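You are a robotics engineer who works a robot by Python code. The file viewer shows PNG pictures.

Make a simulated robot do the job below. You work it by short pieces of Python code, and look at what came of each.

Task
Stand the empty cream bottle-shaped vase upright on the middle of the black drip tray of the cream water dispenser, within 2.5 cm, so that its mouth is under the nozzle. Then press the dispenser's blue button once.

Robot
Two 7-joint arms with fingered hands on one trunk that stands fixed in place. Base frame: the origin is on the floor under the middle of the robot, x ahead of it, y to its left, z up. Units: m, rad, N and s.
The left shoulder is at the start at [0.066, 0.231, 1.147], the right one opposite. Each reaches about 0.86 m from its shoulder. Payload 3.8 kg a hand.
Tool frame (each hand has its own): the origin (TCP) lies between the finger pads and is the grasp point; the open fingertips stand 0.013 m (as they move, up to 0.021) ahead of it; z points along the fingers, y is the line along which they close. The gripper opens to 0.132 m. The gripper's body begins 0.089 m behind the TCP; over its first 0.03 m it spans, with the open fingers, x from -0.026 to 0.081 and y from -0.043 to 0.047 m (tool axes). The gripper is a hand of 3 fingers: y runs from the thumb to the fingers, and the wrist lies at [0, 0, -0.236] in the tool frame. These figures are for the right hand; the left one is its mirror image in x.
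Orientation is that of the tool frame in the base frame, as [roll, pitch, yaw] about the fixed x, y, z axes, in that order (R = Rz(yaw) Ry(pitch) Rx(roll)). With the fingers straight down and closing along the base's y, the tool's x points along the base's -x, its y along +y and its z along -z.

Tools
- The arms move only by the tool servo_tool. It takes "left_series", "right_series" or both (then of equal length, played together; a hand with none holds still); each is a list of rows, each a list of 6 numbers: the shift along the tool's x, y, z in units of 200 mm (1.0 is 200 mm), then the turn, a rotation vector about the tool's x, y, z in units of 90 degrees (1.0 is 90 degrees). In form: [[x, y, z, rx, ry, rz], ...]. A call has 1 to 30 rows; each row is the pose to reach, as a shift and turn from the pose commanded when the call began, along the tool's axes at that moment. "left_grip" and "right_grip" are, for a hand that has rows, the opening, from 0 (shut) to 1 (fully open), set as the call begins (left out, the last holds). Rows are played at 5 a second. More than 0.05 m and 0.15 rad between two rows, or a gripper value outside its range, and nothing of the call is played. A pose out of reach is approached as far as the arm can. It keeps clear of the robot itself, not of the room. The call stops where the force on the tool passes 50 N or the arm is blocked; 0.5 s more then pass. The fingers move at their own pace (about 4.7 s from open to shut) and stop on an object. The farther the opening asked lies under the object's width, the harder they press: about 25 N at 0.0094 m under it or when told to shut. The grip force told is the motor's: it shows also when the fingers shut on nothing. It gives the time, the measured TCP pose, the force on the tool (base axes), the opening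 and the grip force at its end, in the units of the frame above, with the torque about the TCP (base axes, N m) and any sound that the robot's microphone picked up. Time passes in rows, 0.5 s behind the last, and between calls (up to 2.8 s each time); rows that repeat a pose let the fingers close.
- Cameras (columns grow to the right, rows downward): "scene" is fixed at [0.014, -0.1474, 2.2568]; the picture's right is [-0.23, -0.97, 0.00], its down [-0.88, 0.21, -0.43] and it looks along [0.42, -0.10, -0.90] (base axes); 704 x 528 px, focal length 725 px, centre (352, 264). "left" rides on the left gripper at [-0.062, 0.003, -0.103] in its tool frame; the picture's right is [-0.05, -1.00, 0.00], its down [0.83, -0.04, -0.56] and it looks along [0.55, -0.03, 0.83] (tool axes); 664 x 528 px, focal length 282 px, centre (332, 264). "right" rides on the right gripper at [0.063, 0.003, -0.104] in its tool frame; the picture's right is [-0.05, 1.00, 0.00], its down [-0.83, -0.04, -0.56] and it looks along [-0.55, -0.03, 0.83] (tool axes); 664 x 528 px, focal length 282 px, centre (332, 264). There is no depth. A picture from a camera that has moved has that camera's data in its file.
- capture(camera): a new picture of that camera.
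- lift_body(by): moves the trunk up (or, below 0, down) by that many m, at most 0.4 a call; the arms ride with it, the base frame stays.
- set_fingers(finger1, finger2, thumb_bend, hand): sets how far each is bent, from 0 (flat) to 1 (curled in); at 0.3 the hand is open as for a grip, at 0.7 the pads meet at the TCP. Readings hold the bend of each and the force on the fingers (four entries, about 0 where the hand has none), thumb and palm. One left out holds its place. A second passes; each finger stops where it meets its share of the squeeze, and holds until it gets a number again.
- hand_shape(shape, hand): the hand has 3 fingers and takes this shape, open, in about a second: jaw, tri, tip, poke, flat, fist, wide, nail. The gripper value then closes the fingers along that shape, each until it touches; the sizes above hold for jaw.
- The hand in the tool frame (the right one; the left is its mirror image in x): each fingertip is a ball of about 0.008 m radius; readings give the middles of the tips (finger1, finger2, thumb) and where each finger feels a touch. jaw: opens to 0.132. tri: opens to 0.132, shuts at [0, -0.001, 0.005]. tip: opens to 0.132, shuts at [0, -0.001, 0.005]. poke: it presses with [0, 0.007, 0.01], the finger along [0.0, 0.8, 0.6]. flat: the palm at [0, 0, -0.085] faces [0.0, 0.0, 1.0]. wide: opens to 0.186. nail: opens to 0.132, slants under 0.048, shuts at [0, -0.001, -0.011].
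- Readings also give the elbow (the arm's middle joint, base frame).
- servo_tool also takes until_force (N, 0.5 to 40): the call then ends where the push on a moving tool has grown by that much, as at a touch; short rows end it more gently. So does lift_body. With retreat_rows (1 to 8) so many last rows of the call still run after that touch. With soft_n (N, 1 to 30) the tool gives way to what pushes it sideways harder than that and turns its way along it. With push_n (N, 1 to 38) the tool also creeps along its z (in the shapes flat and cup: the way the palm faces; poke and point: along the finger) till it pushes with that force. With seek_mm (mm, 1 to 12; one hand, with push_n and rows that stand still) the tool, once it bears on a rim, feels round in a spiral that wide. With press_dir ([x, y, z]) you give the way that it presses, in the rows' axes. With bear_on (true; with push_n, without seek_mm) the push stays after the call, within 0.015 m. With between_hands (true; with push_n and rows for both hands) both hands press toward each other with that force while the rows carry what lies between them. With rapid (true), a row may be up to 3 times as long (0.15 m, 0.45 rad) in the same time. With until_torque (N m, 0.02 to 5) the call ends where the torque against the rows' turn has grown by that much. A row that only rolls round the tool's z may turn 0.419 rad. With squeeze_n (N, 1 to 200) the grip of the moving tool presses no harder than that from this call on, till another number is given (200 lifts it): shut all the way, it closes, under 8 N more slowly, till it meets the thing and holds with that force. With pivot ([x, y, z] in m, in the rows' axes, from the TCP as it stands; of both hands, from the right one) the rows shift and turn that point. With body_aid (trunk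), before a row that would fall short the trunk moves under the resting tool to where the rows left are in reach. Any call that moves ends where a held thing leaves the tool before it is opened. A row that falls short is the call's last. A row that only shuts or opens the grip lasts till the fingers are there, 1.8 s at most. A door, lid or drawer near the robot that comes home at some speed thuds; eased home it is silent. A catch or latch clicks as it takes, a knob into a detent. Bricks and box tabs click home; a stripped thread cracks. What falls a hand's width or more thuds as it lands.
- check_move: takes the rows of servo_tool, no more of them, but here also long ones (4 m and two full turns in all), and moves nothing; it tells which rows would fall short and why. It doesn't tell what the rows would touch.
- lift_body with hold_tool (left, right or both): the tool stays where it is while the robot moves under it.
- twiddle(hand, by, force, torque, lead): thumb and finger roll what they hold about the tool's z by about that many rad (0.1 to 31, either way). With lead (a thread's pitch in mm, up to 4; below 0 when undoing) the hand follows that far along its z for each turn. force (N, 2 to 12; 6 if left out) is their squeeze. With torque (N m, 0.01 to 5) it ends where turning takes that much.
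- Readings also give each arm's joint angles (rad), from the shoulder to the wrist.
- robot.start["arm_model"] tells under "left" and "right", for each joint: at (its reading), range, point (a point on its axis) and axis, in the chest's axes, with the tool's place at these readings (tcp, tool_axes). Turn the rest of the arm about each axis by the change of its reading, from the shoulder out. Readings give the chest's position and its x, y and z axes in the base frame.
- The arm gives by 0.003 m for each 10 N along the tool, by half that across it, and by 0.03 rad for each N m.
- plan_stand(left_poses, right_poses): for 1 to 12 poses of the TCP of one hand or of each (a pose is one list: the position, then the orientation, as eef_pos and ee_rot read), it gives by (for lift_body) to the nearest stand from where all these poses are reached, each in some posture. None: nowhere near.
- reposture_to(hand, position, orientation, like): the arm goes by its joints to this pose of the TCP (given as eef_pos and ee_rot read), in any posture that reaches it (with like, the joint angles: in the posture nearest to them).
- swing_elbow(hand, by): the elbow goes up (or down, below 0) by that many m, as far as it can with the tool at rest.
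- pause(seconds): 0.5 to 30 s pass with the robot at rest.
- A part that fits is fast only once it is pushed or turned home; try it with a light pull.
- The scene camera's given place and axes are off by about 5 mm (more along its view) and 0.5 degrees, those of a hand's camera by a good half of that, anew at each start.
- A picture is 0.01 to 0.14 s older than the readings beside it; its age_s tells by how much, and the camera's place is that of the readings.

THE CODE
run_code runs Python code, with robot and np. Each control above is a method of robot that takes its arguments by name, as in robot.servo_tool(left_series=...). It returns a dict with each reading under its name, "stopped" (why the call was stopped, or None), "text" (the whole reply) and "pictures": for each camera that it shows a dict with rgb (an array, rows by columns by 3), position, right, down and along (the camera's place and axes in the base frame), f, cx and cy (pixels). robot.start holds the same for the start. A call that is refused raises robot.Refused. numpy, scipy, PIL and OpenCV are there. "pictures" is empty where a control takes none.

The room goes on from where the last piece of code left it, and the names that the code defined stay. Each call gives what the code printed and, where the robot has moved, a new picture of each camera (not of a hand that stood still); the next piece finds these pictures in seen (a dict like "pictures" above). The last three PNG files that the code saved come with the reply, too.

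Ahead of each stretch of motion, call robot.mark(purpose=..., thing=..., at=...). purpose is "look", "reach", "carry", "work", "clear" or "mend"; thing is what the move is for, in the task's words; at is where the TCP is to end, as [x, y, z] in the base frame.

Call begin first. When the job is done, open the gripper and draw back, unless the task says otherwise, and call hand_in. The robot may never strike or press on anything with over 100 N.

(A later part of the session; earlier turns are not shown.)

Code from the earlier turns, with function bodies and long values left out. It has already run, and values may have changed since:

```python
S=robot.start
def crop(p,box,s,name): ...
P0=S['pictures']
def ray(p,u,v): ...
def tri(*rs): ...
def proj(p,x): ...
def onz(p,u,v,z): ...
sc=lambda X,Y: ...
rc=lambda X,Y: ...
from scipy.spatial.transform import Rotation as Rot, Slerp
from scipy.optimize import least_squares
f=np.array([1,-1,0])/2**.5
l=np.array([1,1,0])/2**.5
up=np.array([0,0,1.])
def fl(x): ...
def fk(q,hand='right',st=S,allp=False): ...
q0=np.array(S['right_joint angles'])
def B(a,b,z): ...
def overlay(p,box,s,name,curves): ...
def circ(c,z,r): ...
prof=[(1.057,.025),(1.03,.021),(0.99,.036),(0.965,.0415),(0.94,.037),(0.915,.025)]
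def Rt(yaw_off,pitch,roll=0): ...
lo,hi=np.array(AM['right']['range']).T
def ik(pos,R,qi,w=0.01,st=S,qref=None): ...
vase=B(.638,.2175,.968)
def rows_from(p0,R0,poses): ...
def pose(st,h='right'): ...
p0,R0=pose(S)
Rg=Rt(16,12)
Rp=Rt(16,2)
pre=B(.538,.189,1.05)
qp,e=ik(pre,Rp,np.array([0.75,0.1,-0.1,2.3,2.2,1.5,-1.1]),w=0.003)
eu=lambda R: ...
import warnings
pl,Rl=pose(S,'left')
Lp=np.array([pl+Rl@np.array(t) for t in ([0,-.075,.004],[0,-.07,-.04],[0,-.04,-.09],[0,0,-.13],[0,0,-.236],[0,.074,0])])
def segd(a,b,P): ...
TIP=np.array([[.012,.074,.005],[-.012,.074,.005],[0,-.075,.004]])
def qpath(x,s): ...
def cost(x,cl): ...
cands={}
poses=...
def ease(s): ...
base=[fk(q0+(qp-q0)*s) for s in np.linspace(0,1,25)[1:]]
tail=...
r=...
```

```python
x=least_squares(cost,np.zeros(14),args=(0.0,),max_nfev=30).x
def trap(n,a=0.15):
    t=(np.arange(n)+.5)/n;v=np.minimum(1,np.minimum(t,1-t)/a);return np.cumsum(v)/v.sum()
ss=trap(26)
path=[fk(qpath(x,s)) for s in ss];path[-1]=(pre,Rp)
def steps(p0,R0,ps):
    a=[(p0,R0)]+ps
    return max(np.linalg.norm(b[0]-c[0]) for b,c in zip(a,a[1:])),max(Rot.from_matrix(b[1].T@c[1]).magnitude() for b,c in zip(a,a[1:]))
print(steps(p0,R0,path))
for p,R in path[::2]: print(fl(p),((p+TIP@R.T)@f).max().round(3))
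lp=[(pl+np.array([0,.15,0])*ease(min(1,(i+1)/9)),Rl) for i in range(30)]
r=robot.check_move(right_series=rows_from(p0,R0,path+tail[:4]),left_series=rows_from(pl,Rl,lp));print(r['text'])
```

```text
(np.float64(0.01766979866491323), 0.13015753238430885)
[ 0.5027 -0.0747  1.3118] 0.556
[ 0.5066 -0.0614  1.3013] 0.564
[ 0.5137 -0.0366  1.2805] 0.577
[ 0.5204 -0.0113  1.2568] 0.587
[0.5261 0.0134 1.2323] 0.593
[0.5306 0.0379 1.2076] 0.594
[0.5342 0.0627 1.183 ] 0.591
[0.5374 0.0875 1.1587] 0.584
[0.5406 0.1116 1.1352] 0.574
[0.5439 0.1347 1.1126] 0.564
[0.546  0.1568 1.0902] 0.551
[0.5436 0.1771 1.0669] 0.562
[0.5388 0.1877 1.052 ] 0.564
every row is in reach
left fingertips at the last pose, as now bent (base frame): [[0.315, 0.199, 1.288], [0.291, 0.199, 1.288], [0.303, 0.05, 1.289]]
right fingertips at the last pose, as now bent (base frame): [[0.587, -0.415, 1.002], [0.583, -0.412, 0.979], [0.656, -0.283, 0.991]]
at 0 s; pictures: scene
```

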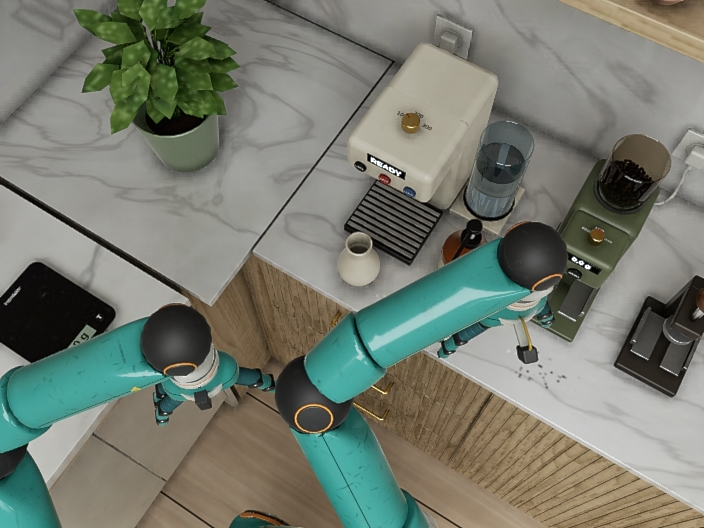

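```python
robot.mark(purpose="reach",thing="cream bottle-shaped vase",at=list(map(float,pre)))
r=robot.servo_tool(right_series=rows_from(p0,R0,path),left_series=rows_from(pl,Rl,lp[:26]))
print(r['text']);last=r
```

```text
t: 6.2
left_eef_pos: [0.3038, 0.1243, 1.293]
left_ee_rot: [3.141, 0.001, 3.141]
left_ft_force: [0.7, -0.1, -0.1]
left_wrist_torque: [-0.01, 0.02, -0.04]
left_grip_width: 0.1318
left_grasp_force: 0.0
left_shape: jaw
left_bend: [0.3, 0.3, 0.3]
left_finger forces: [0.0, 0.0, 0.1, 0.0, 0.0, 0.0]
left_fingertips: [[-0.0119, 0.0738, 0.0058], [0.0118, 0.0734, 0.005], [-0.0001, -0.0761, 0.0041]]
left_joint angles: [2.793, 1.143, -1.347, 1.665, -0.646, 2.004, -0.201]
left_elbow: [0.2304, 0.3749, 1.3848]
right_eef_pos: [0.5145, -0.2461, 1.0521]
right_ee_rot: [-2.999, -1.538, -0.652]
right_ft_force: [-0.7, -0.6, 0.6]
right_wrist_torque: [-0.02, 0.01, -0.03]
right_grip_width: 0.1319
right_grasp_force: 0.0
right_shape: jaw
right_bend: [0.3, 0.3, 0.3]
right_finger forces: [0.0, 0.0, 0.0, 0.0, 0.1, 0.0]
right_fingertips: [[0.0121, 0.0737, 0.0051], [-0.0113, 0.0743, 0.0053], [-0.0001, -0.075, 0.0036]]
right_joint angles: [0.648, -0.002, -0.246, 2.402, 2.178, 1.356, -1.14]
right_elbow: [0.1649, -0.2087, 0.8126]
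left joints allow a turn about the tool's z of: [2.793, -3.316]
right joints allow a turn about the tool's z of: [0.698, -2.443]
trunk travel left (down, up): [-0.42, 0.061]
chest position: [0.0253, -0.0015, 1.1225]
chest axes: [[0.9345, 0.0, -0.3559], [0.0, 1.0, 0.0001], [0.3559, -0.0001, 0.9345]]
at 6 s; pictures: scene, right, left
```

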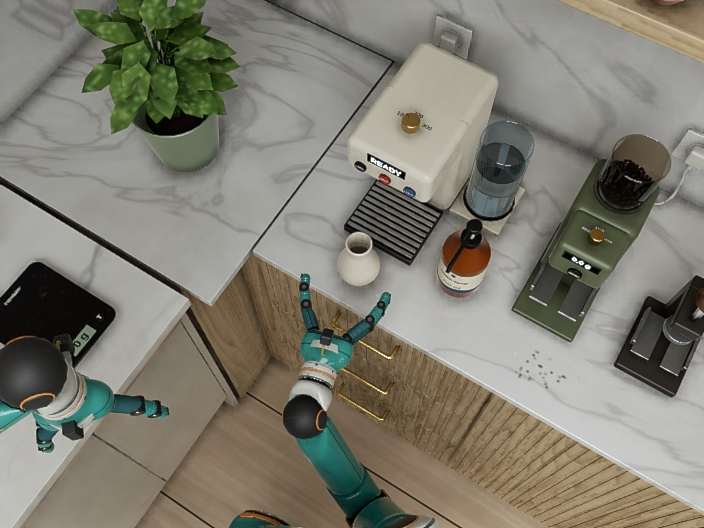

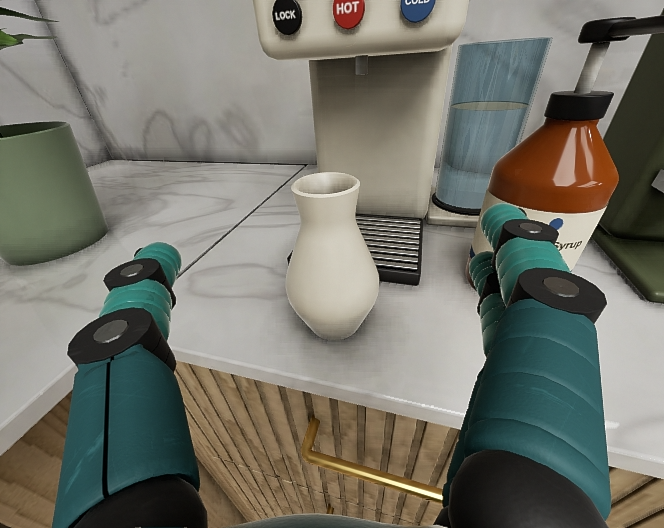

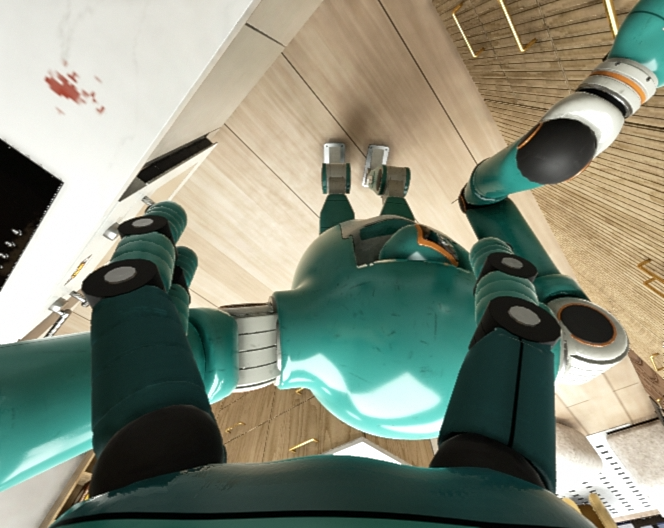

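```python
P1=dict(seen);S1=last
print({a:b for a,b in P1['right'].items() if a!='rgb'})
crop(P1['right'],(260,160,440,350),6,'a.png')
crop(P1['right'],(250,0,480,100),5,'b.png')
crop(P1['scene'],(285,260,405,340),8,'c.png')
```

```text
{'position': array([ 0.4228, -0.1988,  1.118 ]), 'right': array([-0.4874, -0.8713, -0.0563]), 'down': array([-0.4861,  0.3244, -0.8115]), 'along': array([ 0.7254, -0.3681, -0.5817]), 'f': 282.3, 'cx': 332.0, 'cy': 264.0, 'age_s': 0.05}
at 6 s; pictures: a.png, b.png, c.png
```

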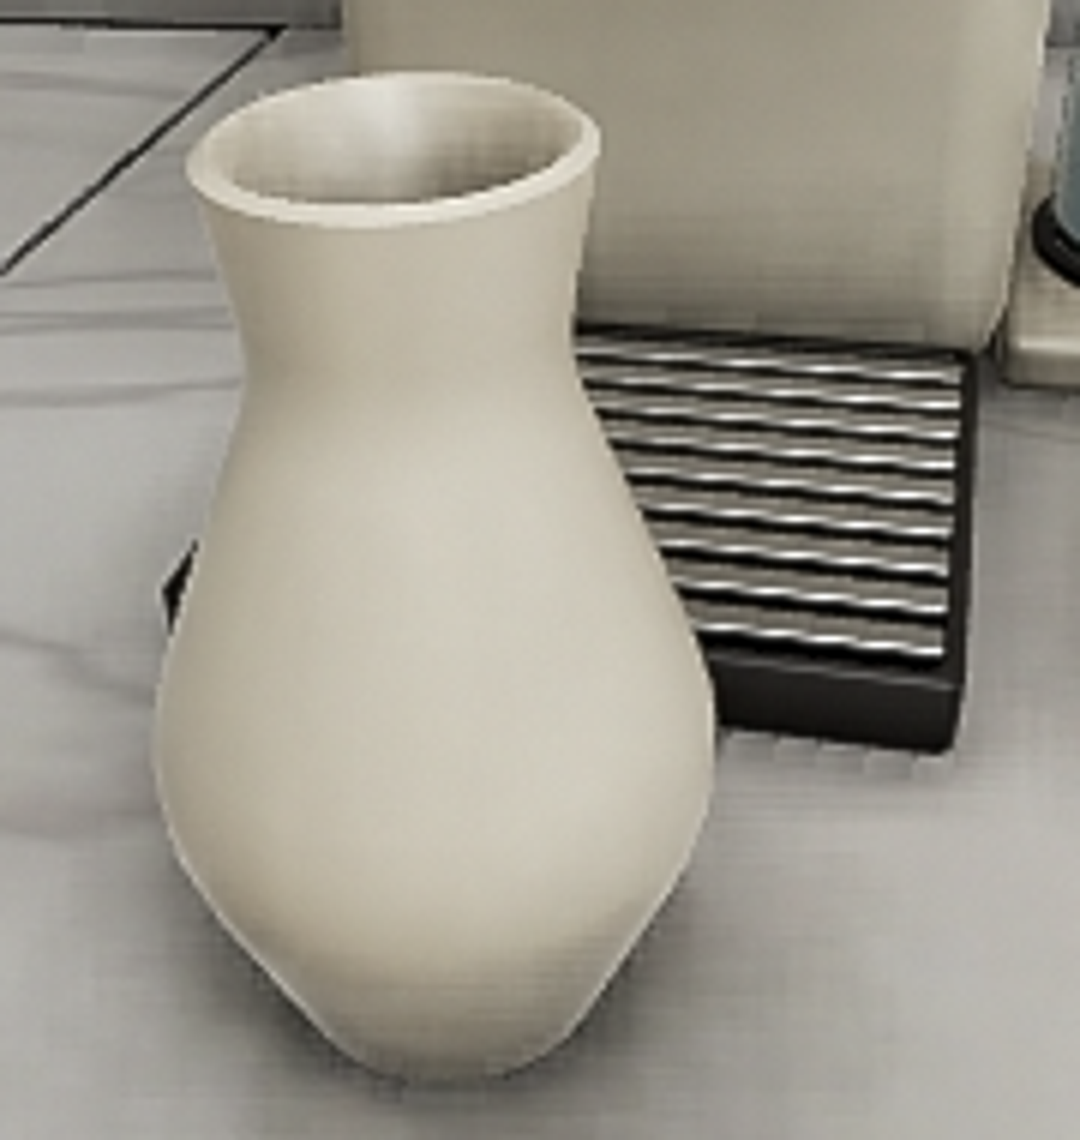

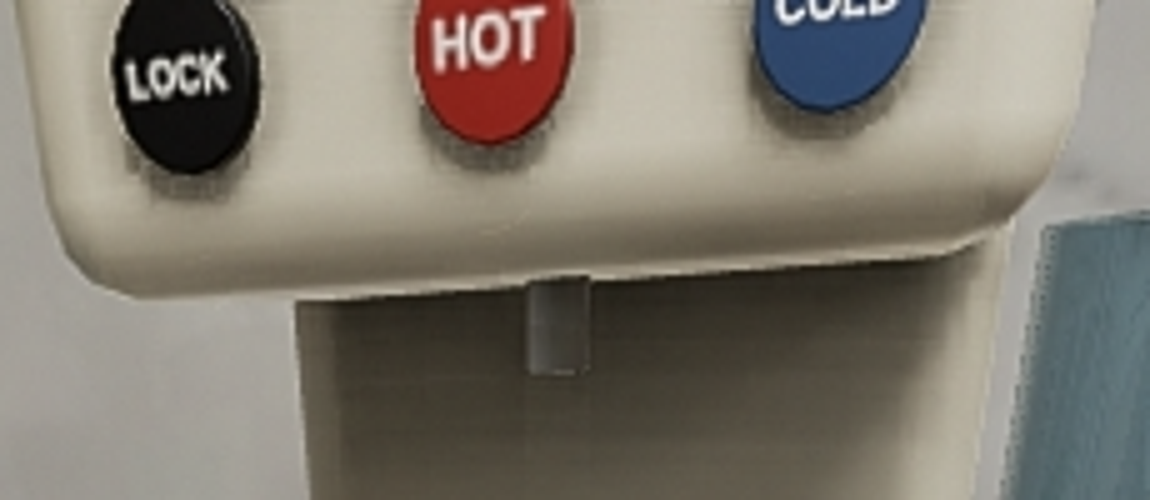

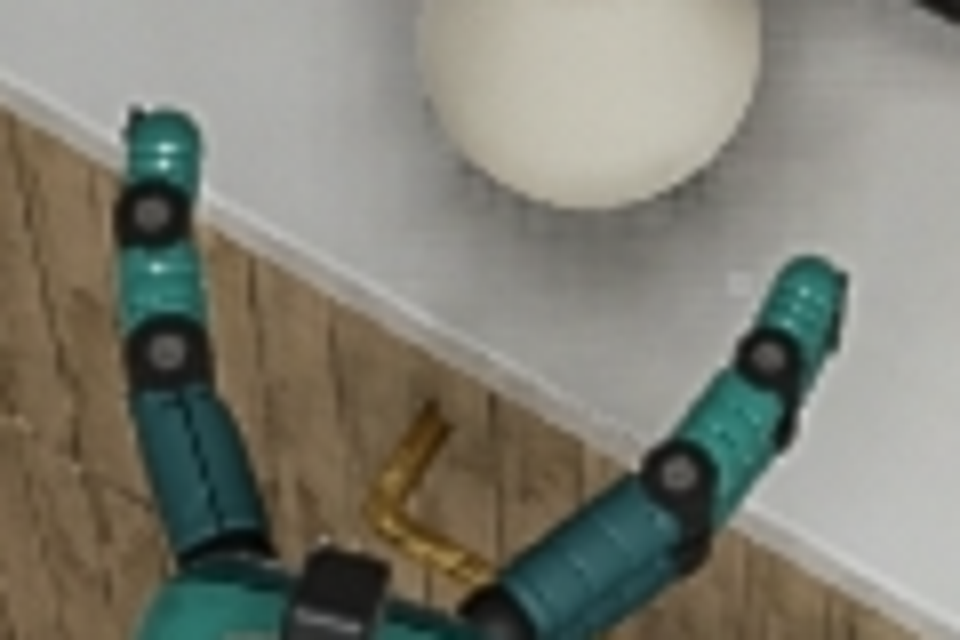

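```python
a6=lambda X,Y:(260+X/6,160+Y/6); b5=lambda X,Y:(250+X/5,Y/5)
obs={'mouth':[('s',(325+408/12,220+286/12)),('r0',(365+470/12,255+770/12)),('r1',a6(394,149))],
'black':[('s',sc(239,221)),('r0',rc(734,880)),('r1',b5(182,77))],
'red':[('s',sc(386,300)),('r0',rc(633,823)),('r1',b5(490,40))],
'blue':[('s',sc(535,376)),('r0',rc(521,760)),('r1',b5(838,-2))],
'FR':[('s',sc(541,789)),('r0',rc(462,243)),('r1',a6(962,686))],
'FL':[('s',sc(146,572)),('r0',rc(700,425)),('r1',a6(160,587))],
'BR':[('s',sc(738,487)),('r1',a6(978,352))],
'FRb':[('s',sc(540,812)),('r0',rc(462,223)),('r1',a6(953,755))],
'pump':[('s',sc(927,572)),('r0',rc(178,539))],
'dTL':[('s',sc(285,138)),('r0',rc(729,1027))],'dBR':[('s',sc(510,298)),('r0',rc(547,859))]}
p1,R1=pose(S1)
known=[(p1+R1@np.array(S1['right_fingertips'][2]),'s',(305.6,277.75)),(p1+R1@np.array(S1['right_fingertips'][0]),'s',(386.4,296))]
cams={'s':P0['scene'],'r0':P0['right'],'r1':P1['right']}
def corr(p,d):
    M=np.stack([p['right'],p['down'],p['along']],1);M2=M@Rot.from_rotvec(d[3:]).as_matrix()
    q=dict(p);q['position']=np.array(p['position'])+M@d[:3];q['right'],q['down'],q['along']=M2.T;return q
def bundle():
    names=list(obs);X0=np.array([tri(*[ray(cams[c],*uv) for c,uv in obs[n]])[0] for n in names])
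    def res(v):
        cs={k:corr(p,v[:6] if k=='s' else v[6:12]) for k,p in cams.items()};X=v[12:].reshape(-1,3)
        o=list(v[:12]/np.array([.004,.004,.008,.007,.007,.007,.002,.002,.003,.004,.004,.004]))
        for n,x in zip(names,X):
            for c,uv in obs[n]: o+=list((proj(cs[c],x)-uv)/.7)
        for x,c,uv in known: o+=list((proj(cs[c],x)-uv)/.8)
        return np.array(o)
    s=least_squares(res,np.r_[np.zeros(12),X0.ravel()]);print(s.x[:12],np.abs(s.fun[12:]).max())
    return s.x[:6],s.x[6:12],dict(zip(names,s.x[12:].reshape(-1,3)))
ds,dr,X=bundle()
for n in X: print(n,fl(X[n]))
C1=corr(P1['right'],dr);C0=corr(P0['right'],dr);CS=corr(P1['scene'],ds)
mid=(X['FL']+X['BR'])/2;print('mid',fl(mid))
o,d=ray(C1,*b5(558,374));t=(mid@l-o@l)/(d@l);print('nozzle',fl(o+t*d))
o,d=ray(C1,*b5(558,276));t=(.745-o@f)/(d@f);print('head bottom',fl(o+t*d))
zc=X['FRb'][2];zm=X['mouth'][2]
# silhouette -> profile
sil=[(188,165),(215,240),(247,360),(235,430),(200,540),(165,660),(155,740),(165,820),(200,890),(260,970),(340,1050),(600,140),(583,250),(574,340),(600,430),(660,550),(705,650),(718,730),(705,820),(660,910),(570,1030)]
ax=X['mouth']
for s_ in sil:
    o,d=ray(C1,*a6(*s_));t=((ax-o)[:2]@d[:2])/(d[:2]@d[:2]);q=o+t*d;print(s_,'z %.3f r %.4f'%(q[2],np.linalg.norm((q-ax)[:2])))
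print('base front',fl(onz(C1,*a6(450,1083),zc)))
```

```text
[-0.0016  0.0016  0.009  -0.0088 -0.0045  0.0008  0.0018 -0.0032  0.0023
  0.0053  0.0026 -0.001 ] 1.0588914373217255
mouth [0.6313 0.219  1.049 ]
black [0.7179 0.2702 1.1522]
red [0.7174 0.2202 1.1523]
blue [0.7178 0.1704 1.1524]
FR [0.7032 0.1412 0.9267]
FL [0.7052 0.2998 0.9258]
BR [0.8399 0.1409 0.9268]
FRb [0.7026 0.1408 0.9112]
pump [0.7323 0.0458 1.1297]
dTL [0.7224 0.2587 1.1999]
dBR [0.7227 0.1832 1.1767]
mid [0.7725 0.2204 0.9263]
nozzle [0.7725 0.2204 1.1089]
head bottom [0.745  0.2152 1.1239]
(188, 165) z 1.050 r 0.0244
(215, 240) z 1.040 r 0.0225
(247, 360) z 1.024 r 0.0205
(235, 430) z 1.014 r 0.0232
(200, 540) z 0.999 r 0.0298
(165, 660) z 0.981 r 0.0372
(155, 740) z 0.968 r 0.0406
(165, 820) z 0.954 r 0.0414
(200, 890) z 0.938 r 0.0382
(260, 970) z 0.917 r 0.0311
(340, 1050) z 0.893 r 0.0199
(600, 140) z 1.049 r 0.0244
(583, 250) z 1.036 r 0.0224
(574, 340) z 1.024 r 0.0212
(600, 430) z 1.011 r 0.0245
(660, 550) z 0.993 r 0.0327
(705, 650) z 0.977 r 0.0394
(718, 730) z 0.964 r 0.0418
(705, 820) z 0.946 r 0.0406
(660, 910) z 0.925 r 0.0343
(570, 1030) z 0.894 r 0.0198
base front [0.6065 0.2122 0.9112]
at 6 s; pictures: none, as the robot has not moved
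```

```python
cmd=[pre.copy(),Rp.copy()]
def go(ps,**kw):
    global last
    last=robot.servo_tool(right_series=rows_from(cmd[0],cmd[1],ps),**kw)
    if last['stopped'] is None: cmd[0],cmd[1]=ps[-1]
    else: cmd[0],cmd[1]=pose(last)
    print('stopped:',last['stopped']);print('\n'.join(t for t in last['text'].split('\n') if not t.startswith(('left','chest','trunk'))))
    print('fl',fl(pose(last)[0]),'aim',fl(ps[-1][0]));return last
def bez(P,s):
    P=[np.array(p) for p in P]
    while len(P)>1: P=[a*(1-s)+b*s for a,b in zip(P,P[1:])]
    return P[0]
def curve(P,Ra,Rb,n,a=0.25):
    sl=Slerp([0,1],Rot.from_matrix([Ra,Rb]));return [(bez(P,s),sl(min(1,s)).as_matrix()) for s in trap(n,a)]
vase=np.r_[X['mouth'][:2],0.959]
grasp=vase-0.004*Rg[:,2]
ps=curve([pre,grasp-0.07*Rg[:,2],grasp],Rp,Rg,9)
print(robot.check_move(right_series=rows_from(*cmd,ps))['text'])
robot.mark(purpose="reach",thing="cream bottle-shaped vase",at=list(map(float,grasp)))
go(ps)
```

```text
every row is in reach
right fingertips at the last pose, as now bent (base frame): [[0.57, -0.358, 0.972], [0.565, -0.355, 0.949], [0.639, -0.226, 0.961]]
stopped: None
t: 8.4
right_eef_pos: [0.5997, -0.2904, 0.961]
right_ee_rot: [-3.135, -1.362, -0.512]
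right_ft_force: [-1.2, 0.0, 0.4]
right_wrist_torque: [0.0, 0.02, 0.01]
right_grip_width: 0.1319
right_grasp_force: 0.0
right_shape: jaw
right_bend: [0.3, 0.3, 0.3]
right_finger forces: [0.0, 0.0, 0.0, 0.0, 0.1, 0.0]
right_fingertips: [[0.0121, 0.0737, 0.0051], [-0.0113, 0.0743, 0.0053], [-0.0001, -0.075, 0.0036]]
right_joint angles: [0.681, 0.079, -0.035, 2.098, 2.424, 1.246, -1.023]
right_elbow: [0.1803, -0.2381, 0.8156]
right joints allow a turn about the tool's z of: [1.047, -2.793]
fl [0.6294 0.2187 0.961 ] aim [0.6276 0.2179 0.9598]
at 8 s; pictures: scene, right
```

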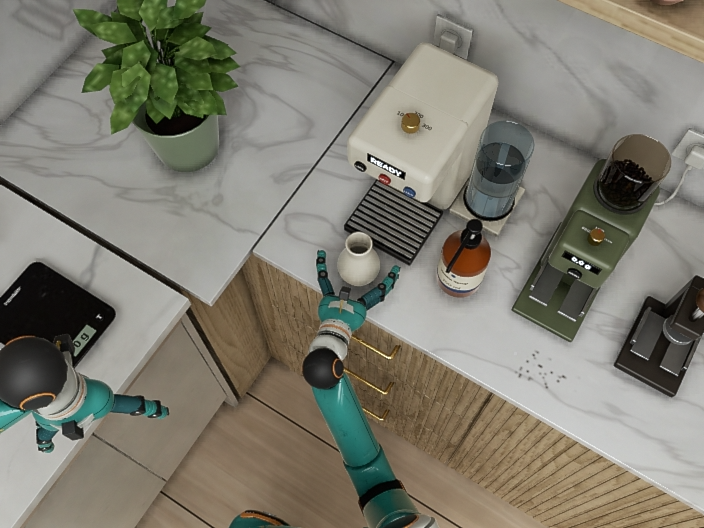

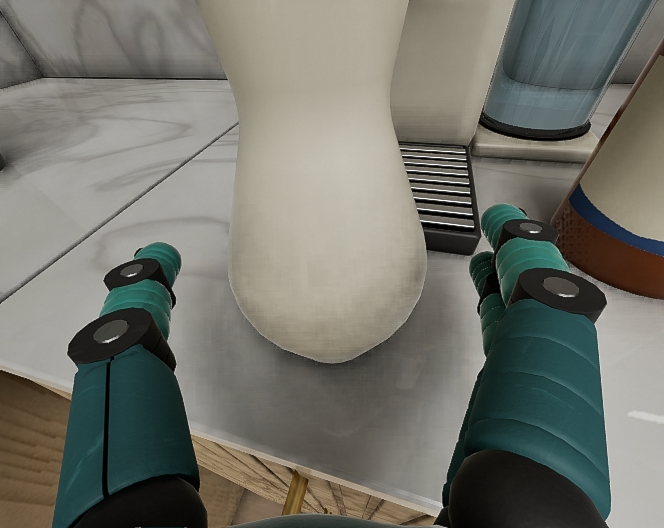

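```python
P2=dict(seen)
robot.mark(purpose="reach",thing="cream bottle-shaped vase",at=list(map(float,grasp)))
go([(grasp,Rg)]*9,right_grip=0.0,squeeze_n=16)
```

```text
stopped: None
t: 13.2
right_eef_pos: [0.5997, -0.2905, 0.9609]
right_ee_rot: [3.139, -1.36, -0.503]
right_ft_force: [-0.2, -0.1, -0.1]
right_mean force: [0.18, -0.35, 0.08]
right_wrist_torque: [-0.04, 0.04, 0.01]
right_grip_width: 0.0749
right_grasp_force: 16.1
right_shape: jaw
right_bend: [0.49, 0.47, 0.47]
right_finger forces: [7.8, 7.6, 0.0, 0.0, 14.9, 0.1]
right_fingertips: [[0.0126, 0.0437, 0.0053], [-0.0122, 0.0465, 0.0049], [0.0007, -0.0469, 0.0044]]
right_touch: [[0.0104, 0.0378, 0.0052], [-0.0106, 0.0413, 0.003], [0.0008, -0.0412, 0.0047]]
right_joint angles: [0.681, 0.08, -0.035, 2.098, 2.424, 1.246, -1.025]
right_elbow: [0.1803, -0.2381, 0.8156]
right joints allow a turn about the tool's z of: [1.047, -2.793]
fl [0.6295 0.2186 0.9609] aim [0.6276 0.2179 0.9598]
at 13 s; pictures: scene, right
```

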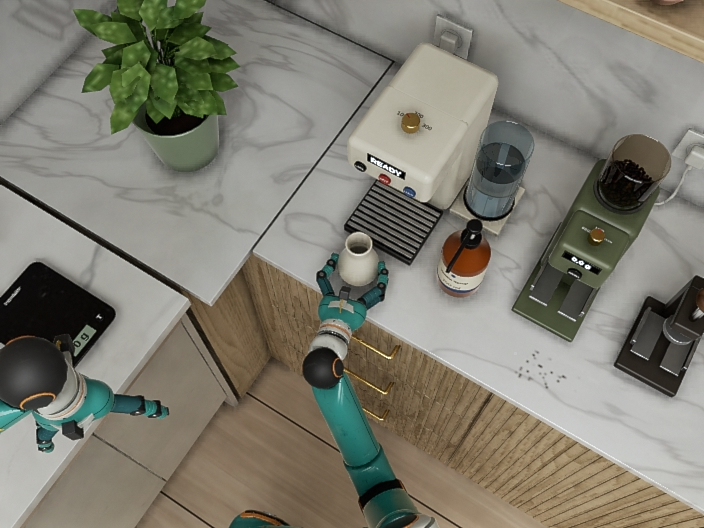

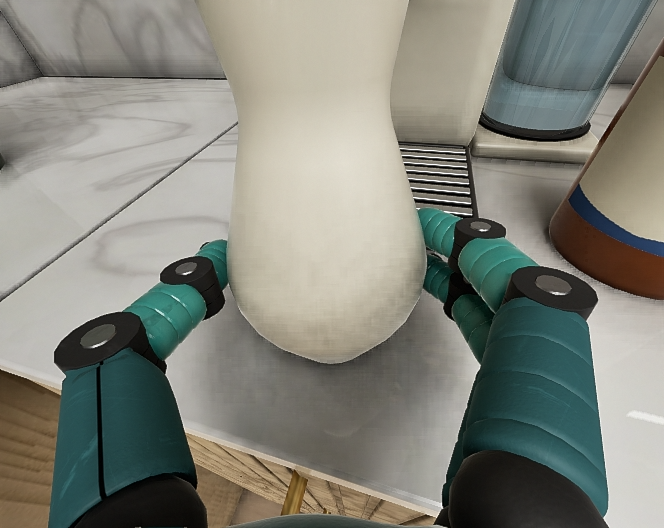

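```python
dxy=np.r_[(mid-vase)[:2],0]
over=grasp+dxy+0.027*up
ps=curve([grasp,grasp+0.045*up,grasp+0.2*dxy+0.038*up,grasp+0.9*dxy+0.036*up,over],Rg,Rg,13)
for p,_ in ps: print(fl(p-grasp))
c=robot.check_move(right_series=rows_from(*cmd,ps))['text'];print(c)
if c.startswith('every'):
    robot.mark(purpose="carry",thing="cream bottle-shaped vase",at=list(map(float,grasp+dxy+0.017*up)))
    go(ps)
```

```text
[0.     0.     0.0028]
[0.0007 0.     0.0102]
[0.0038 0.     0.0199]
[0.0119 0.0001 0.0284]
[0.0245 0.0002 0.0334]
[0.0414 0.0004 0.0358]
[0.0616 0.0006 0.0362]
[0.0836 0.0008 0.0354]
[0.1055 0.001  0.0337]
[0.1247 0.0012 0.0314]
[0.1358 0.0013 0.0291]
[0.1402 0.0014 0.0276]
[0.1412 0.0014 0.027 ]
every row is in reach
right fingertips at the last pose, as now bent (base frame): [[0.686, -0.43, 0.999], [0.68, -0.43, 0.976], [0.726, -0.349, 0.988]]
stopped: None
t: 16.1
right_eef_pos: [0.7012, -0.3889, 0.9893]
right_ee_rot: [-3.135, -1.36, -0.514]
right_ft_force: [-0.3, -0.4, -3.3]
right_wrist_torque: [-0.02, 0.05, 0.0]
right_grip_width: 0.0748
right_grasp_force: 16.2
right_shape: jaw
right_bend: [0.49, 0.47, 0.47]
right_finger forces: [7.3, 7.5, 0.0, 0.1, 15.3, 0.1]
right_fingertips: [[0.0126, 0.0437, 0.0053], [-0.0122, 0.0465, 0.0049], [0.0007, -0.0469, 0.0044]]
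right_touch: [[0.009, 0.0382, 0.0056], [-0.0109, 0.0415, 0.0039], [0.001, -0.0415, 0.005]]
right_joint angles: [0.906, 0.286, 0.19, 1.745, 2.686, 1.087, -1.065]
right_elbow: [0.2549, -0.2926, 0.8644]
right joints allow a turn about the tool's z of: [5.411, -2.443]
fl [0.7708 0.2208 0.9893] aim [0.7688 0.2193 0.9868]
at 16 s; pictures: scene, right
```

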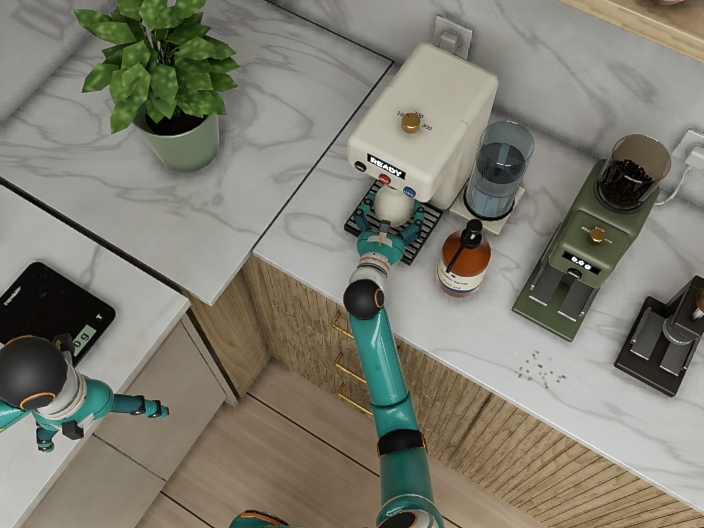

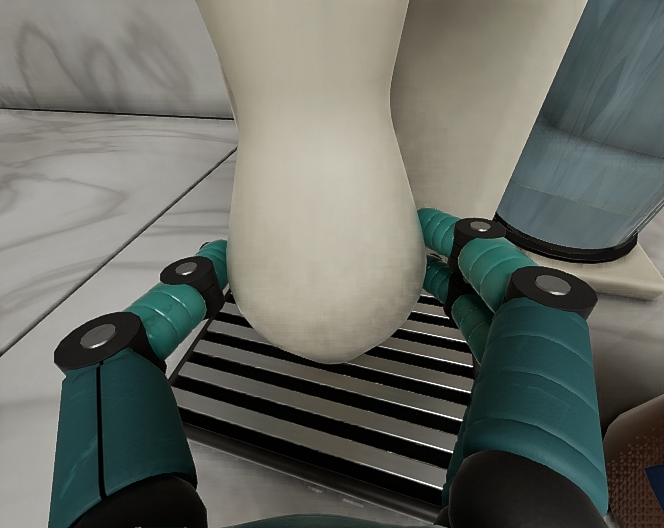

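```python
P3=dict(seen)
ps=[(over-up*d,Rg) for d in (0.003,0.006,0.008,0.0095,0.011,0.0125,0.014,0.0155,0.017)]
go(ps,until_force=3.0)
```

```text
stopped: stopped in row 6 (right hand): the force on the tool changed by as much as was asked; the commanded pose now lies on the row's line, as far along as the tool got
t: 17.9
right_eef_pos: [0.7003, -0.39, 0.9799]
right_ee_rot: [3.136, -1.36, -0.501]
right_ft_force: [0.1, -0.1, 0.4]
right_wrist_torque: [-0.09, 0.04, -0.03]
right_grip_width: 0.0748
right_grasp_force: 16.0
right_shape: jaw
right_bend: [0.49, 0.47, 0.47]
right_finger forces: [7.9, 7.5, 0.0, 0.1, 15.4, 0.1]
right_fingertips: [[0.0126, 0.0437, 0.0053], [-0.0122, 0.0465, 0.0049], [0.0007, -0.0469, 0.0044]]
right_touch: [[0.0102, 0.0377, 0.0049], [-0.0111, 0.0412, 0.0047], [0.0006, -0.041, 0.0044]]
right_joint angles: [0.892, 0.281, 0.187, 1.735, 2.676, 1.065, -1.051]
right_elbow: [0.251, -0.2951, 0.8586]
right joints allow a turn about the tool's z of: [5.411, -2.443]
stopped in row 6 (right hand): the force on the tool changed by as much as was asked; the commanded pose now lies on the row's line, as far along as the tool got
fl [0.771  0.2194 0.9799] aim [0.7688 0.2193 0.9698]
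at 18 s; pictures: scene, right
```

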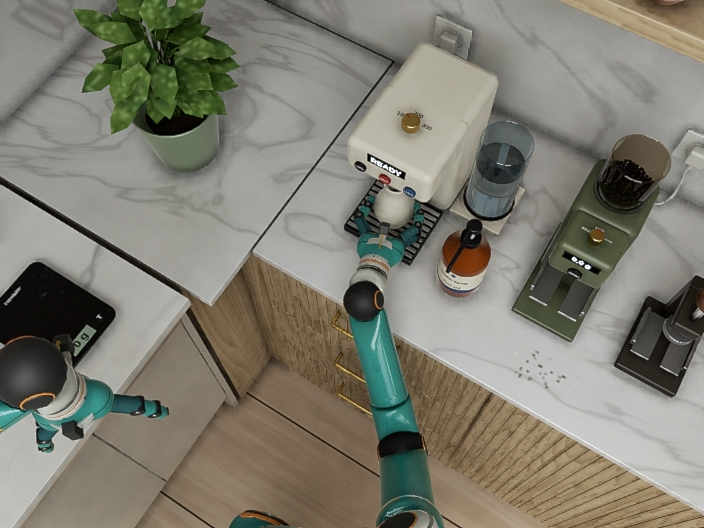

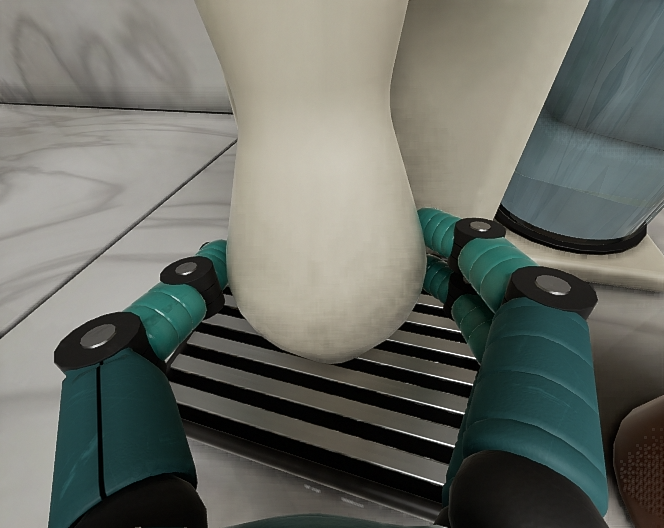

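```python
pm,Rm=pose(last)
cmd[0]=np.r_[over[:2],pm[2]-0.0005];cmd[1]=Rg.copy()
here=cmd[0].copy()
back=B(.648,.183,1.05);Rb=Rt(14,2)
ps=curve([here,here-0.07*Rg[:,2],here-0.125*Rg[:,2],back],Rg,Rb,10)
for p,_ in ps: print(fl(p))
c=robot.check_move(right_series=rows_from(*cmd,ps))['text'];print(c)
robot.mark(purpose="clear",thing="cream bottle-shaped vase",at=list(map(float,back)))
go([(here,Rg)],right_grip=0.86)
if c.startswith('every') and last['right_grip_width']>0.1: go(ps)
```

```text
[0.7636 0.2178 0.9805]
[0.7485 0.2135 0.9839]
[0.7248 0.2067 0.9897]
[0.7035 0.2005 0.996 ]
[0.6849 0.195  1.0034]
[0.6696 0.1904 1.0124]
[0.658  0.1868 1.0234]
[0.6506 0.1842 1.037 ]
[0.6484 0.1832 1.0465]
[0.648 0.183 1.05 ]
every row is in reach
right fingertips at the last pose, as now bent (base frame): [[0.571, -0.368, 1.062], [0.569, -0.37, 1.038], [0.617, -0.29, 1.05]]
stopped: None
t: 19.4
right_eef_pos: [0.7001, -0.3902, 0.9798]
right_ee_rot: [-3.138, -1.361, -0.512]
right_ft_force: [0.6, -0.1, 0.9]
right_mean force: [-0.04, 0.04, 0.35]
right_wrist_torque: [0.03, 0.0, 0.0]
right_grip_width: 0.1137
right_grasp_force: 0.0
right_shape: jaw
right_bend: [0.36, 0.36, 0.36]
right_finger forces: [0.0, 0.1, 0.0, 0.0, 0.1, 0.0]
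right_fingertips: [[0.0122, 0.0643, 0.0064], [-0.0116, 0.0648, 0.0046], [0.0009, -0.0655, 0.004]]
right_joint angles: [0.892, 0.281, 0.188, 1.735, 2.676, 1.066, -1.051]
right_elbow: [0.251, -0.2951, 0.8586]
right joints allow a turn about the tool's z of: [5.411, -2.443]
fl [0.771  0.2191 0.9798] aim [0.7688 0.2193 0.9794]
stopped: None
t: 21.9
right_eef_pos: [0.5885, -0.3288, 1.0509]
right_ee_rot: [-3.113, -1.535, -0.567]
right_ft_force: [0.3, -0.9, -0.3]
right_wrist_torque: [0.04, -0.01, 0.0]
right_grip_width: 0.1137
right_grasp_force: 0.0
right_shape: jaw
right_bend: [0.36, 0.36, 0.36]
right_finger forces: [0.0, 0.0, 0.0, 0.0, 0.1, 0.0]
right_fingertips: [[0.0123, 0.0646, 0.0054], [-0.0116, 0.0648, 0.0046], [0.0009, -0.0655, 0.004]]
right_joint angles: [0.749, 0.161, 0.037, 2.208, 2.445, 1.241, -1.107]
right_elbow: [0.2051, -0.2604, 0.8286]
right joints allow a turn about the tool's z of: [1.396, -2.793]
fl [0.6486 0.1836 1.0509] aim [0.648 0.183 1.05 ]
at 22 s; pictures: scene, right
```

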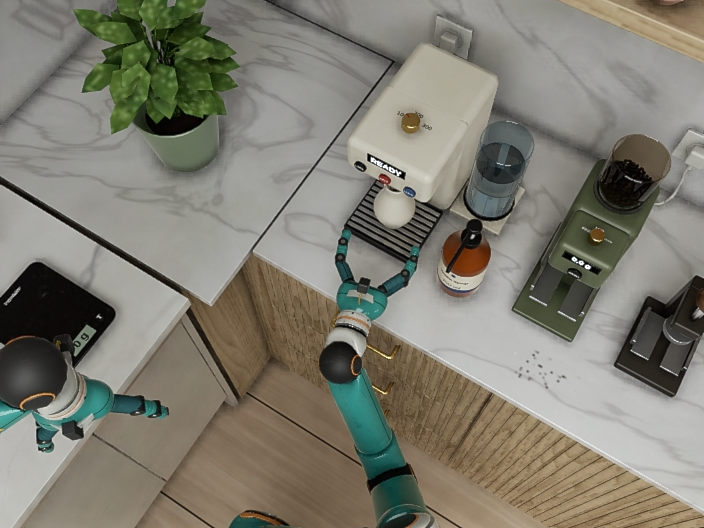

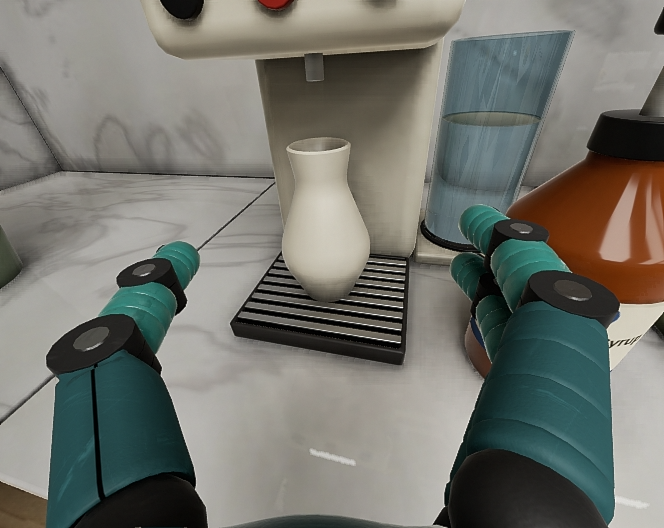

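```python
P4=dict(seen);C4=corr(P4['right'],dr)
zt=X['mouth'][2]+0.019
m=onz(C4,318.5,146,zt);print('mouth',fl(m),'mid',fl(mid))
o,d=ray(C4,315.3,81);print('nozzle',fl(o+d*(mid@l-o@l)/(d@l)),fl(o+d*(mid@f-o@f)/(d@f)),tri(ray(C4,315.3,81),ray(C1,*b5(558,374)))[0]@np.stack([f,l,up],1))
for uv in [(230,323),(406,349),(409.5,257.5)]: print(fl(onz(C4,*uv,.9265)))
overlay(C4,(220,30,430,380),3,'a.png',[circ(mid,zt,.0244),circ(mid,.930,.025),circ(mid,1.109,.006),[X['FL'],X['FR'],X['BR']]])
```

```text
mouth [0.7642 0.2192 1.068 ] mid [0.7725 0.2204 0.9263]
nozzle [0.7715 0.2204 1.1081] [0.7725 0.2207 1.108 ] [0.7689 0.2196 1.1086]
[0.7037 0.2987 0.9265]
[0.7069 0.1404 0.9265]
[0.8398 0.1411 0.9265]
at 22 s; pictures: a.png
```

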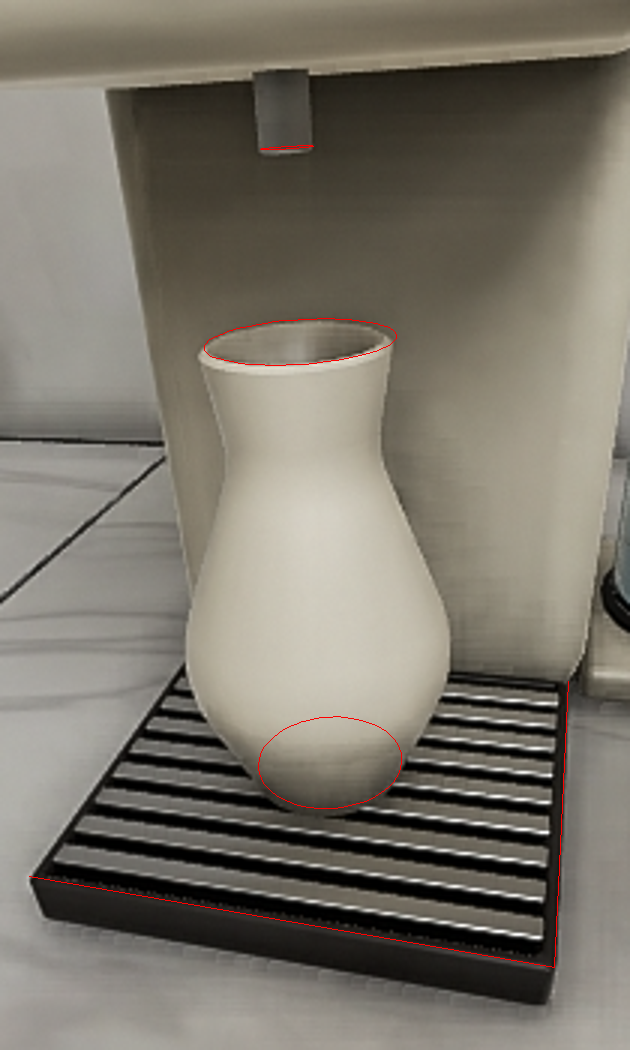

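```python
blue=X['blue']
robot.mark(purpose="reach",thing="dispenser's blue button",at=list(map(float,blue-0.04*f+0.007*l)))
last=robot.hand_shape(shape='poke',hand='right')
print('\n'.join(t for t in last['text'].split('\n') if not t.startswith(('left','chest','trunk'))))
pc=robot.capture(camera='scene')['pictures']['scene'];crop(pc,(320,210,440,330),7,'a.png')
```

```text
t: 23.5
right_eef_pos: [0.5883, -0.3287, 1.0505]
right_ee_rot: [-3.108, -1.534, -0.575]
right_ft_force: [0.5, 0.7, -0.8]
right_wrist_torque: [0.03, -0.02, 0.01]
right_grip_width: 0.0001
right_grasp_force: 0.1
right_shape: poke
right_bend: [0.73, 0.73, 1.0]
right_finger forces: [0.1, 0.1, 0.1, 0.1, 0.1, 0.0]
right_fingertips: [[0.0119, 0.016, -0.0178], [-0.0119, 0.016, -0.0184], [-0.0005, 0.0252, -0.0158]]
right_joint angles: [0.747, 0.159, 0.035, 2.208, 2.445, 1.241, -1.105]
right_elbow: [0.2061, -0.2627, 0.8255]
at 23 s; pictures: scene, right, a.png
```

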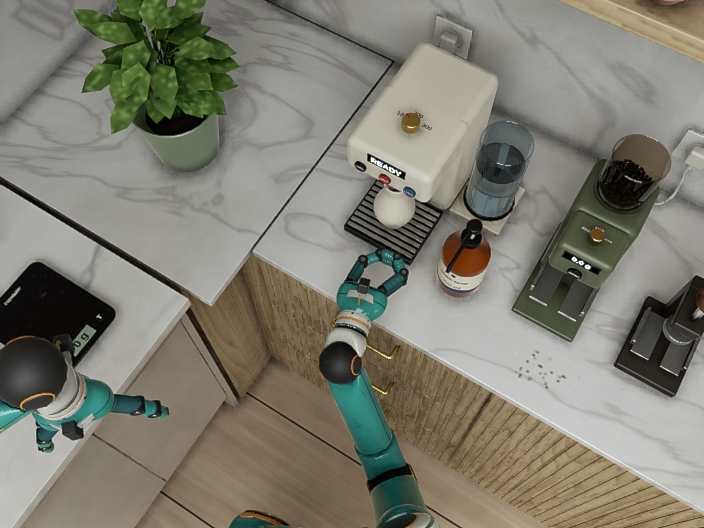

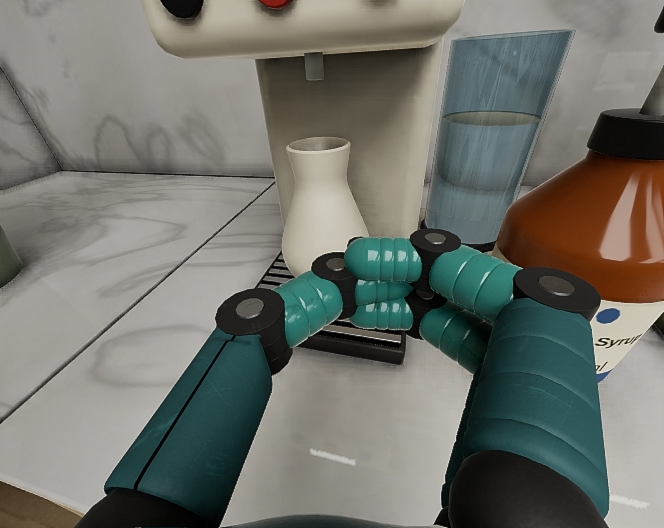

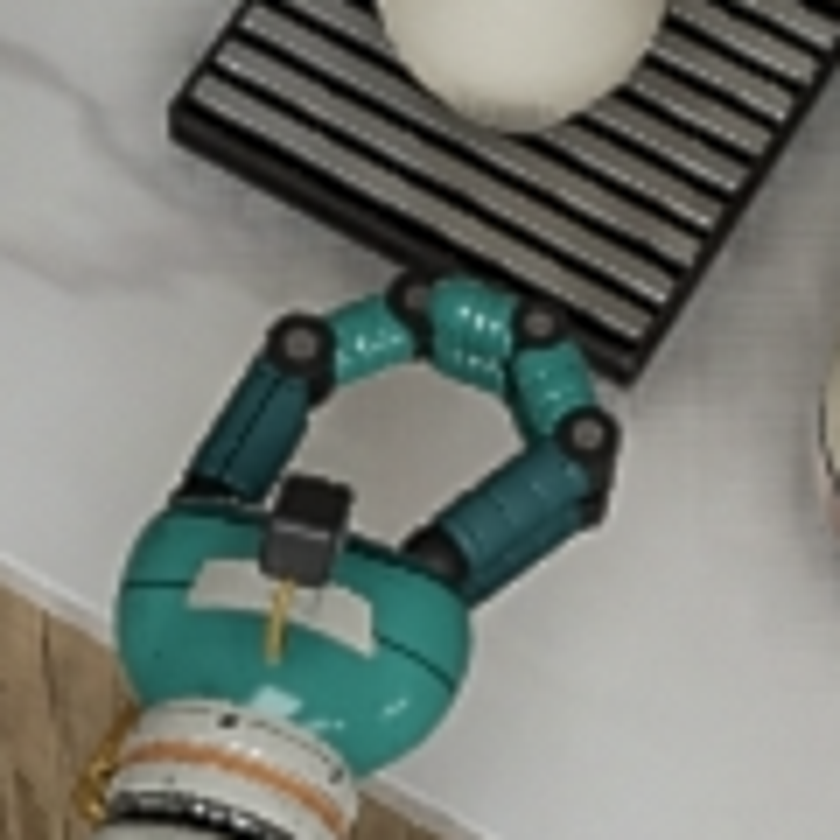

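```python
r=robot.capture(camera='right');print(r['text'])
print(robot.check_move(right_series=[[0,0,0,0,0,0]])['text'])
pm,Rm=pose(last)
c=robot.check_move(right_series=[[0,0,0,0,0,0]])
print((np.array(c['right fingertips at the last pose, as now bent (base frame)'])-cmd[0])@cmd[1])
crop(r['pictures']['right'],(200,200,620,400),3,'a.png')
```

```text
taken
every row is in reach
right fingertips at the last pose, as now bent (base frame): [[0.566, -0.332, 1.063], [0.565, -0.332, 1.039], [0.563, -0.342, 1.051]]
[[ 0.0124  0.0139 -0.0173]
 [-0.0116  0.0144 -0.0173]
 [ 0.0005  0.024  -0.0143]]
at 23 s; pictures: scene, a.png
```

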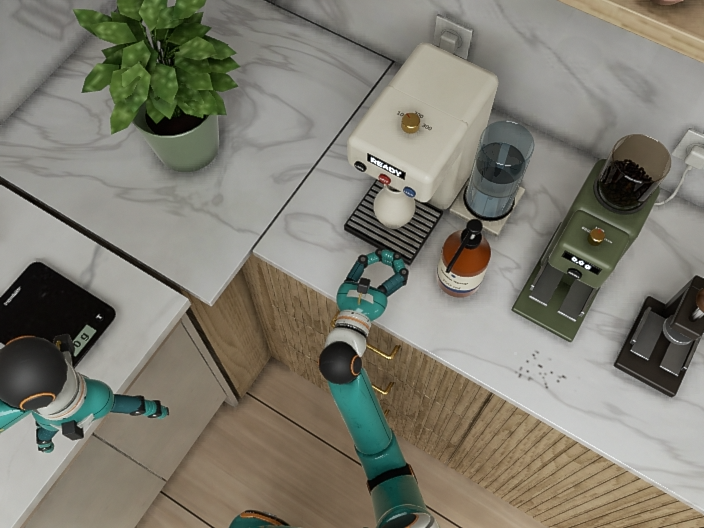

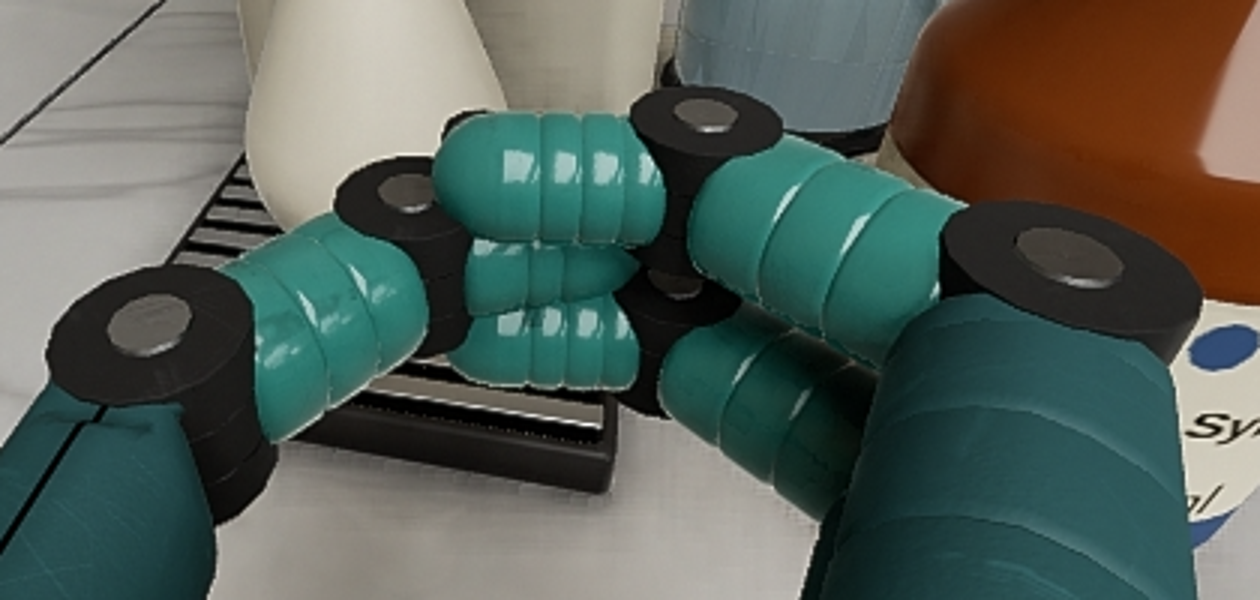

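```python
print('spout',fl(onz(CS,447,268,1.115)))
Rk=Rt(12,2)
prep=blue-0.05*f
ps=curve([back,B(.65,.175,1.14),prep],Rb,Rk,7)
c=robot.check_move(right_series=rows_from(*cmd,ps+[(blue,Rk)]))['text'];print(c)
robot.mark(purpose="reach",thing="dispenser's blue button",at=list(map(float,prep)))
if c.startswith('every'): go(ps)
```

```text
spout [0.6424 0.0486 1.115 ]
every row is in reach
right fingertips at the last pose, as now bent (base frame): [[0.606, -0.39, 1.165], [0.605, -0.389, 1.141], [0.603, -0.4, 1.153]]
stopped: None
t: 25.4
right_eef_pos: [0.5934, -0.3516, 1.1533]
right_ee_rot: [-3.097, -1.535, -0.615]
right_ft_force: [-0.1, 0.2, 0.1]
right_wrist_torque: [0.02, 0.05, 0.0]
right_grip_width: 0.0001
right_grasp_force: 0.0
right_shape: poke
right_bend: [0.73, 0.73, 1.0]
right_finger forces: [0.1, 0.0, 0.0, 0.0, 0.0, 0.0]
right_fingertips: [[0.0121, 0.0169, -0.0204], [-0.0115, 0.017, -0.0206], [0.0002, 0.0258, -0.0188]]
right_joint angles: [1.035, 0.243, 0.143, 2.201, 2.548, 1.463, -1.297]
right_elbow: [0.2881, -0.2665, 0.8832]
right joints allow a turn about the tool's z of: [4.887, -2.269]
fl [0.6682 0.171  1.1533] aim [0.6678 0.1704 1.1524]
at 25 s; pictures: scene, right
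```

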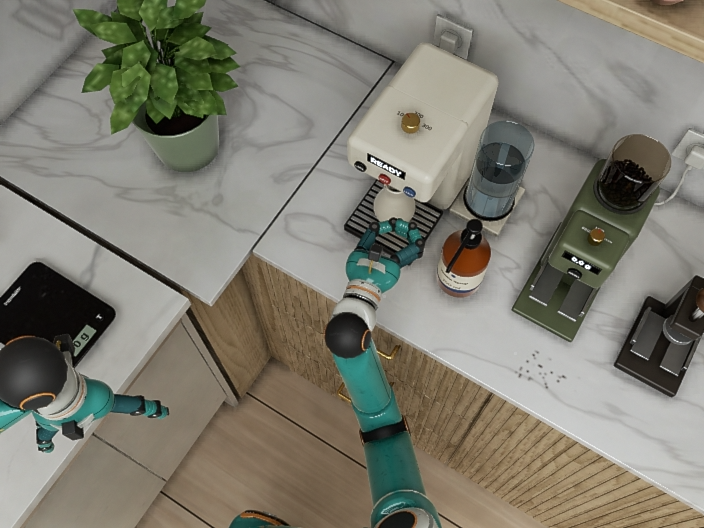

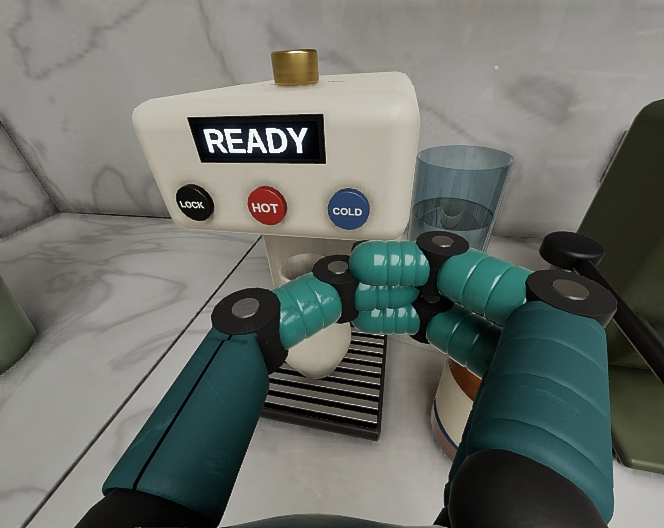

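```python
P5=dict(seen);C5=corr(P5['right'],dr)
for n,uv in (('blue',(347.5,211)),('red',(265,208)),('black',(192,204.5))):
    o,d=ray(C5,*uv);print(n,proj(C5,X[n]),fl(o+d*(X[n]@f-o@f)/(d@f)))
last=robot.set_fingers(thumb_bend=0.7,hand='right')
print('\n'.join(t for t in last['text'].split('\n') if not t.startswith(('left','chest','trunk'))))
```

```text
blue [348.4776 211.9483] [0.7178 0.171  1.153 ]
red [265.6898 208.7202] [0.7174 0.2206 1.1527]
black [192.4401 205.1592] [0.7179 0.2704 1.1526]
t: 26.7
right_eef_pos: [0.5935, -0.3517, 1.1524]
right_ee_rot: [-3.099, -1.535, -0.616]
right_ft_force: [0.3, 0.3, 0.6]
right_mean force: [0.06, 0.01, 0.02]
right_wrist_torque: [0.02, -0.01, -0.02]
right_grip_width: 0.0001
right_grasp_force: 0.0
right_shape: fingers
right_bend: [0.74, 0.74, 1.0]
right_finger forces: [0.1, 0.1, 0.0, 0.0, 0.1, 0.0]
right_fingertips: [[0.012, 0.0157, -0.0246], [-0.012, 0.0159, -0.0242], [0.0002, 0.0247, -0.0244]]
right_joint angles: [1.031, 0.243, 0.143, 2.203, 2.55, 1.463, -1.295]
right_elbow: [0.2857, -0.2672, 0.8853]
at 27 s; pictures: scene
```

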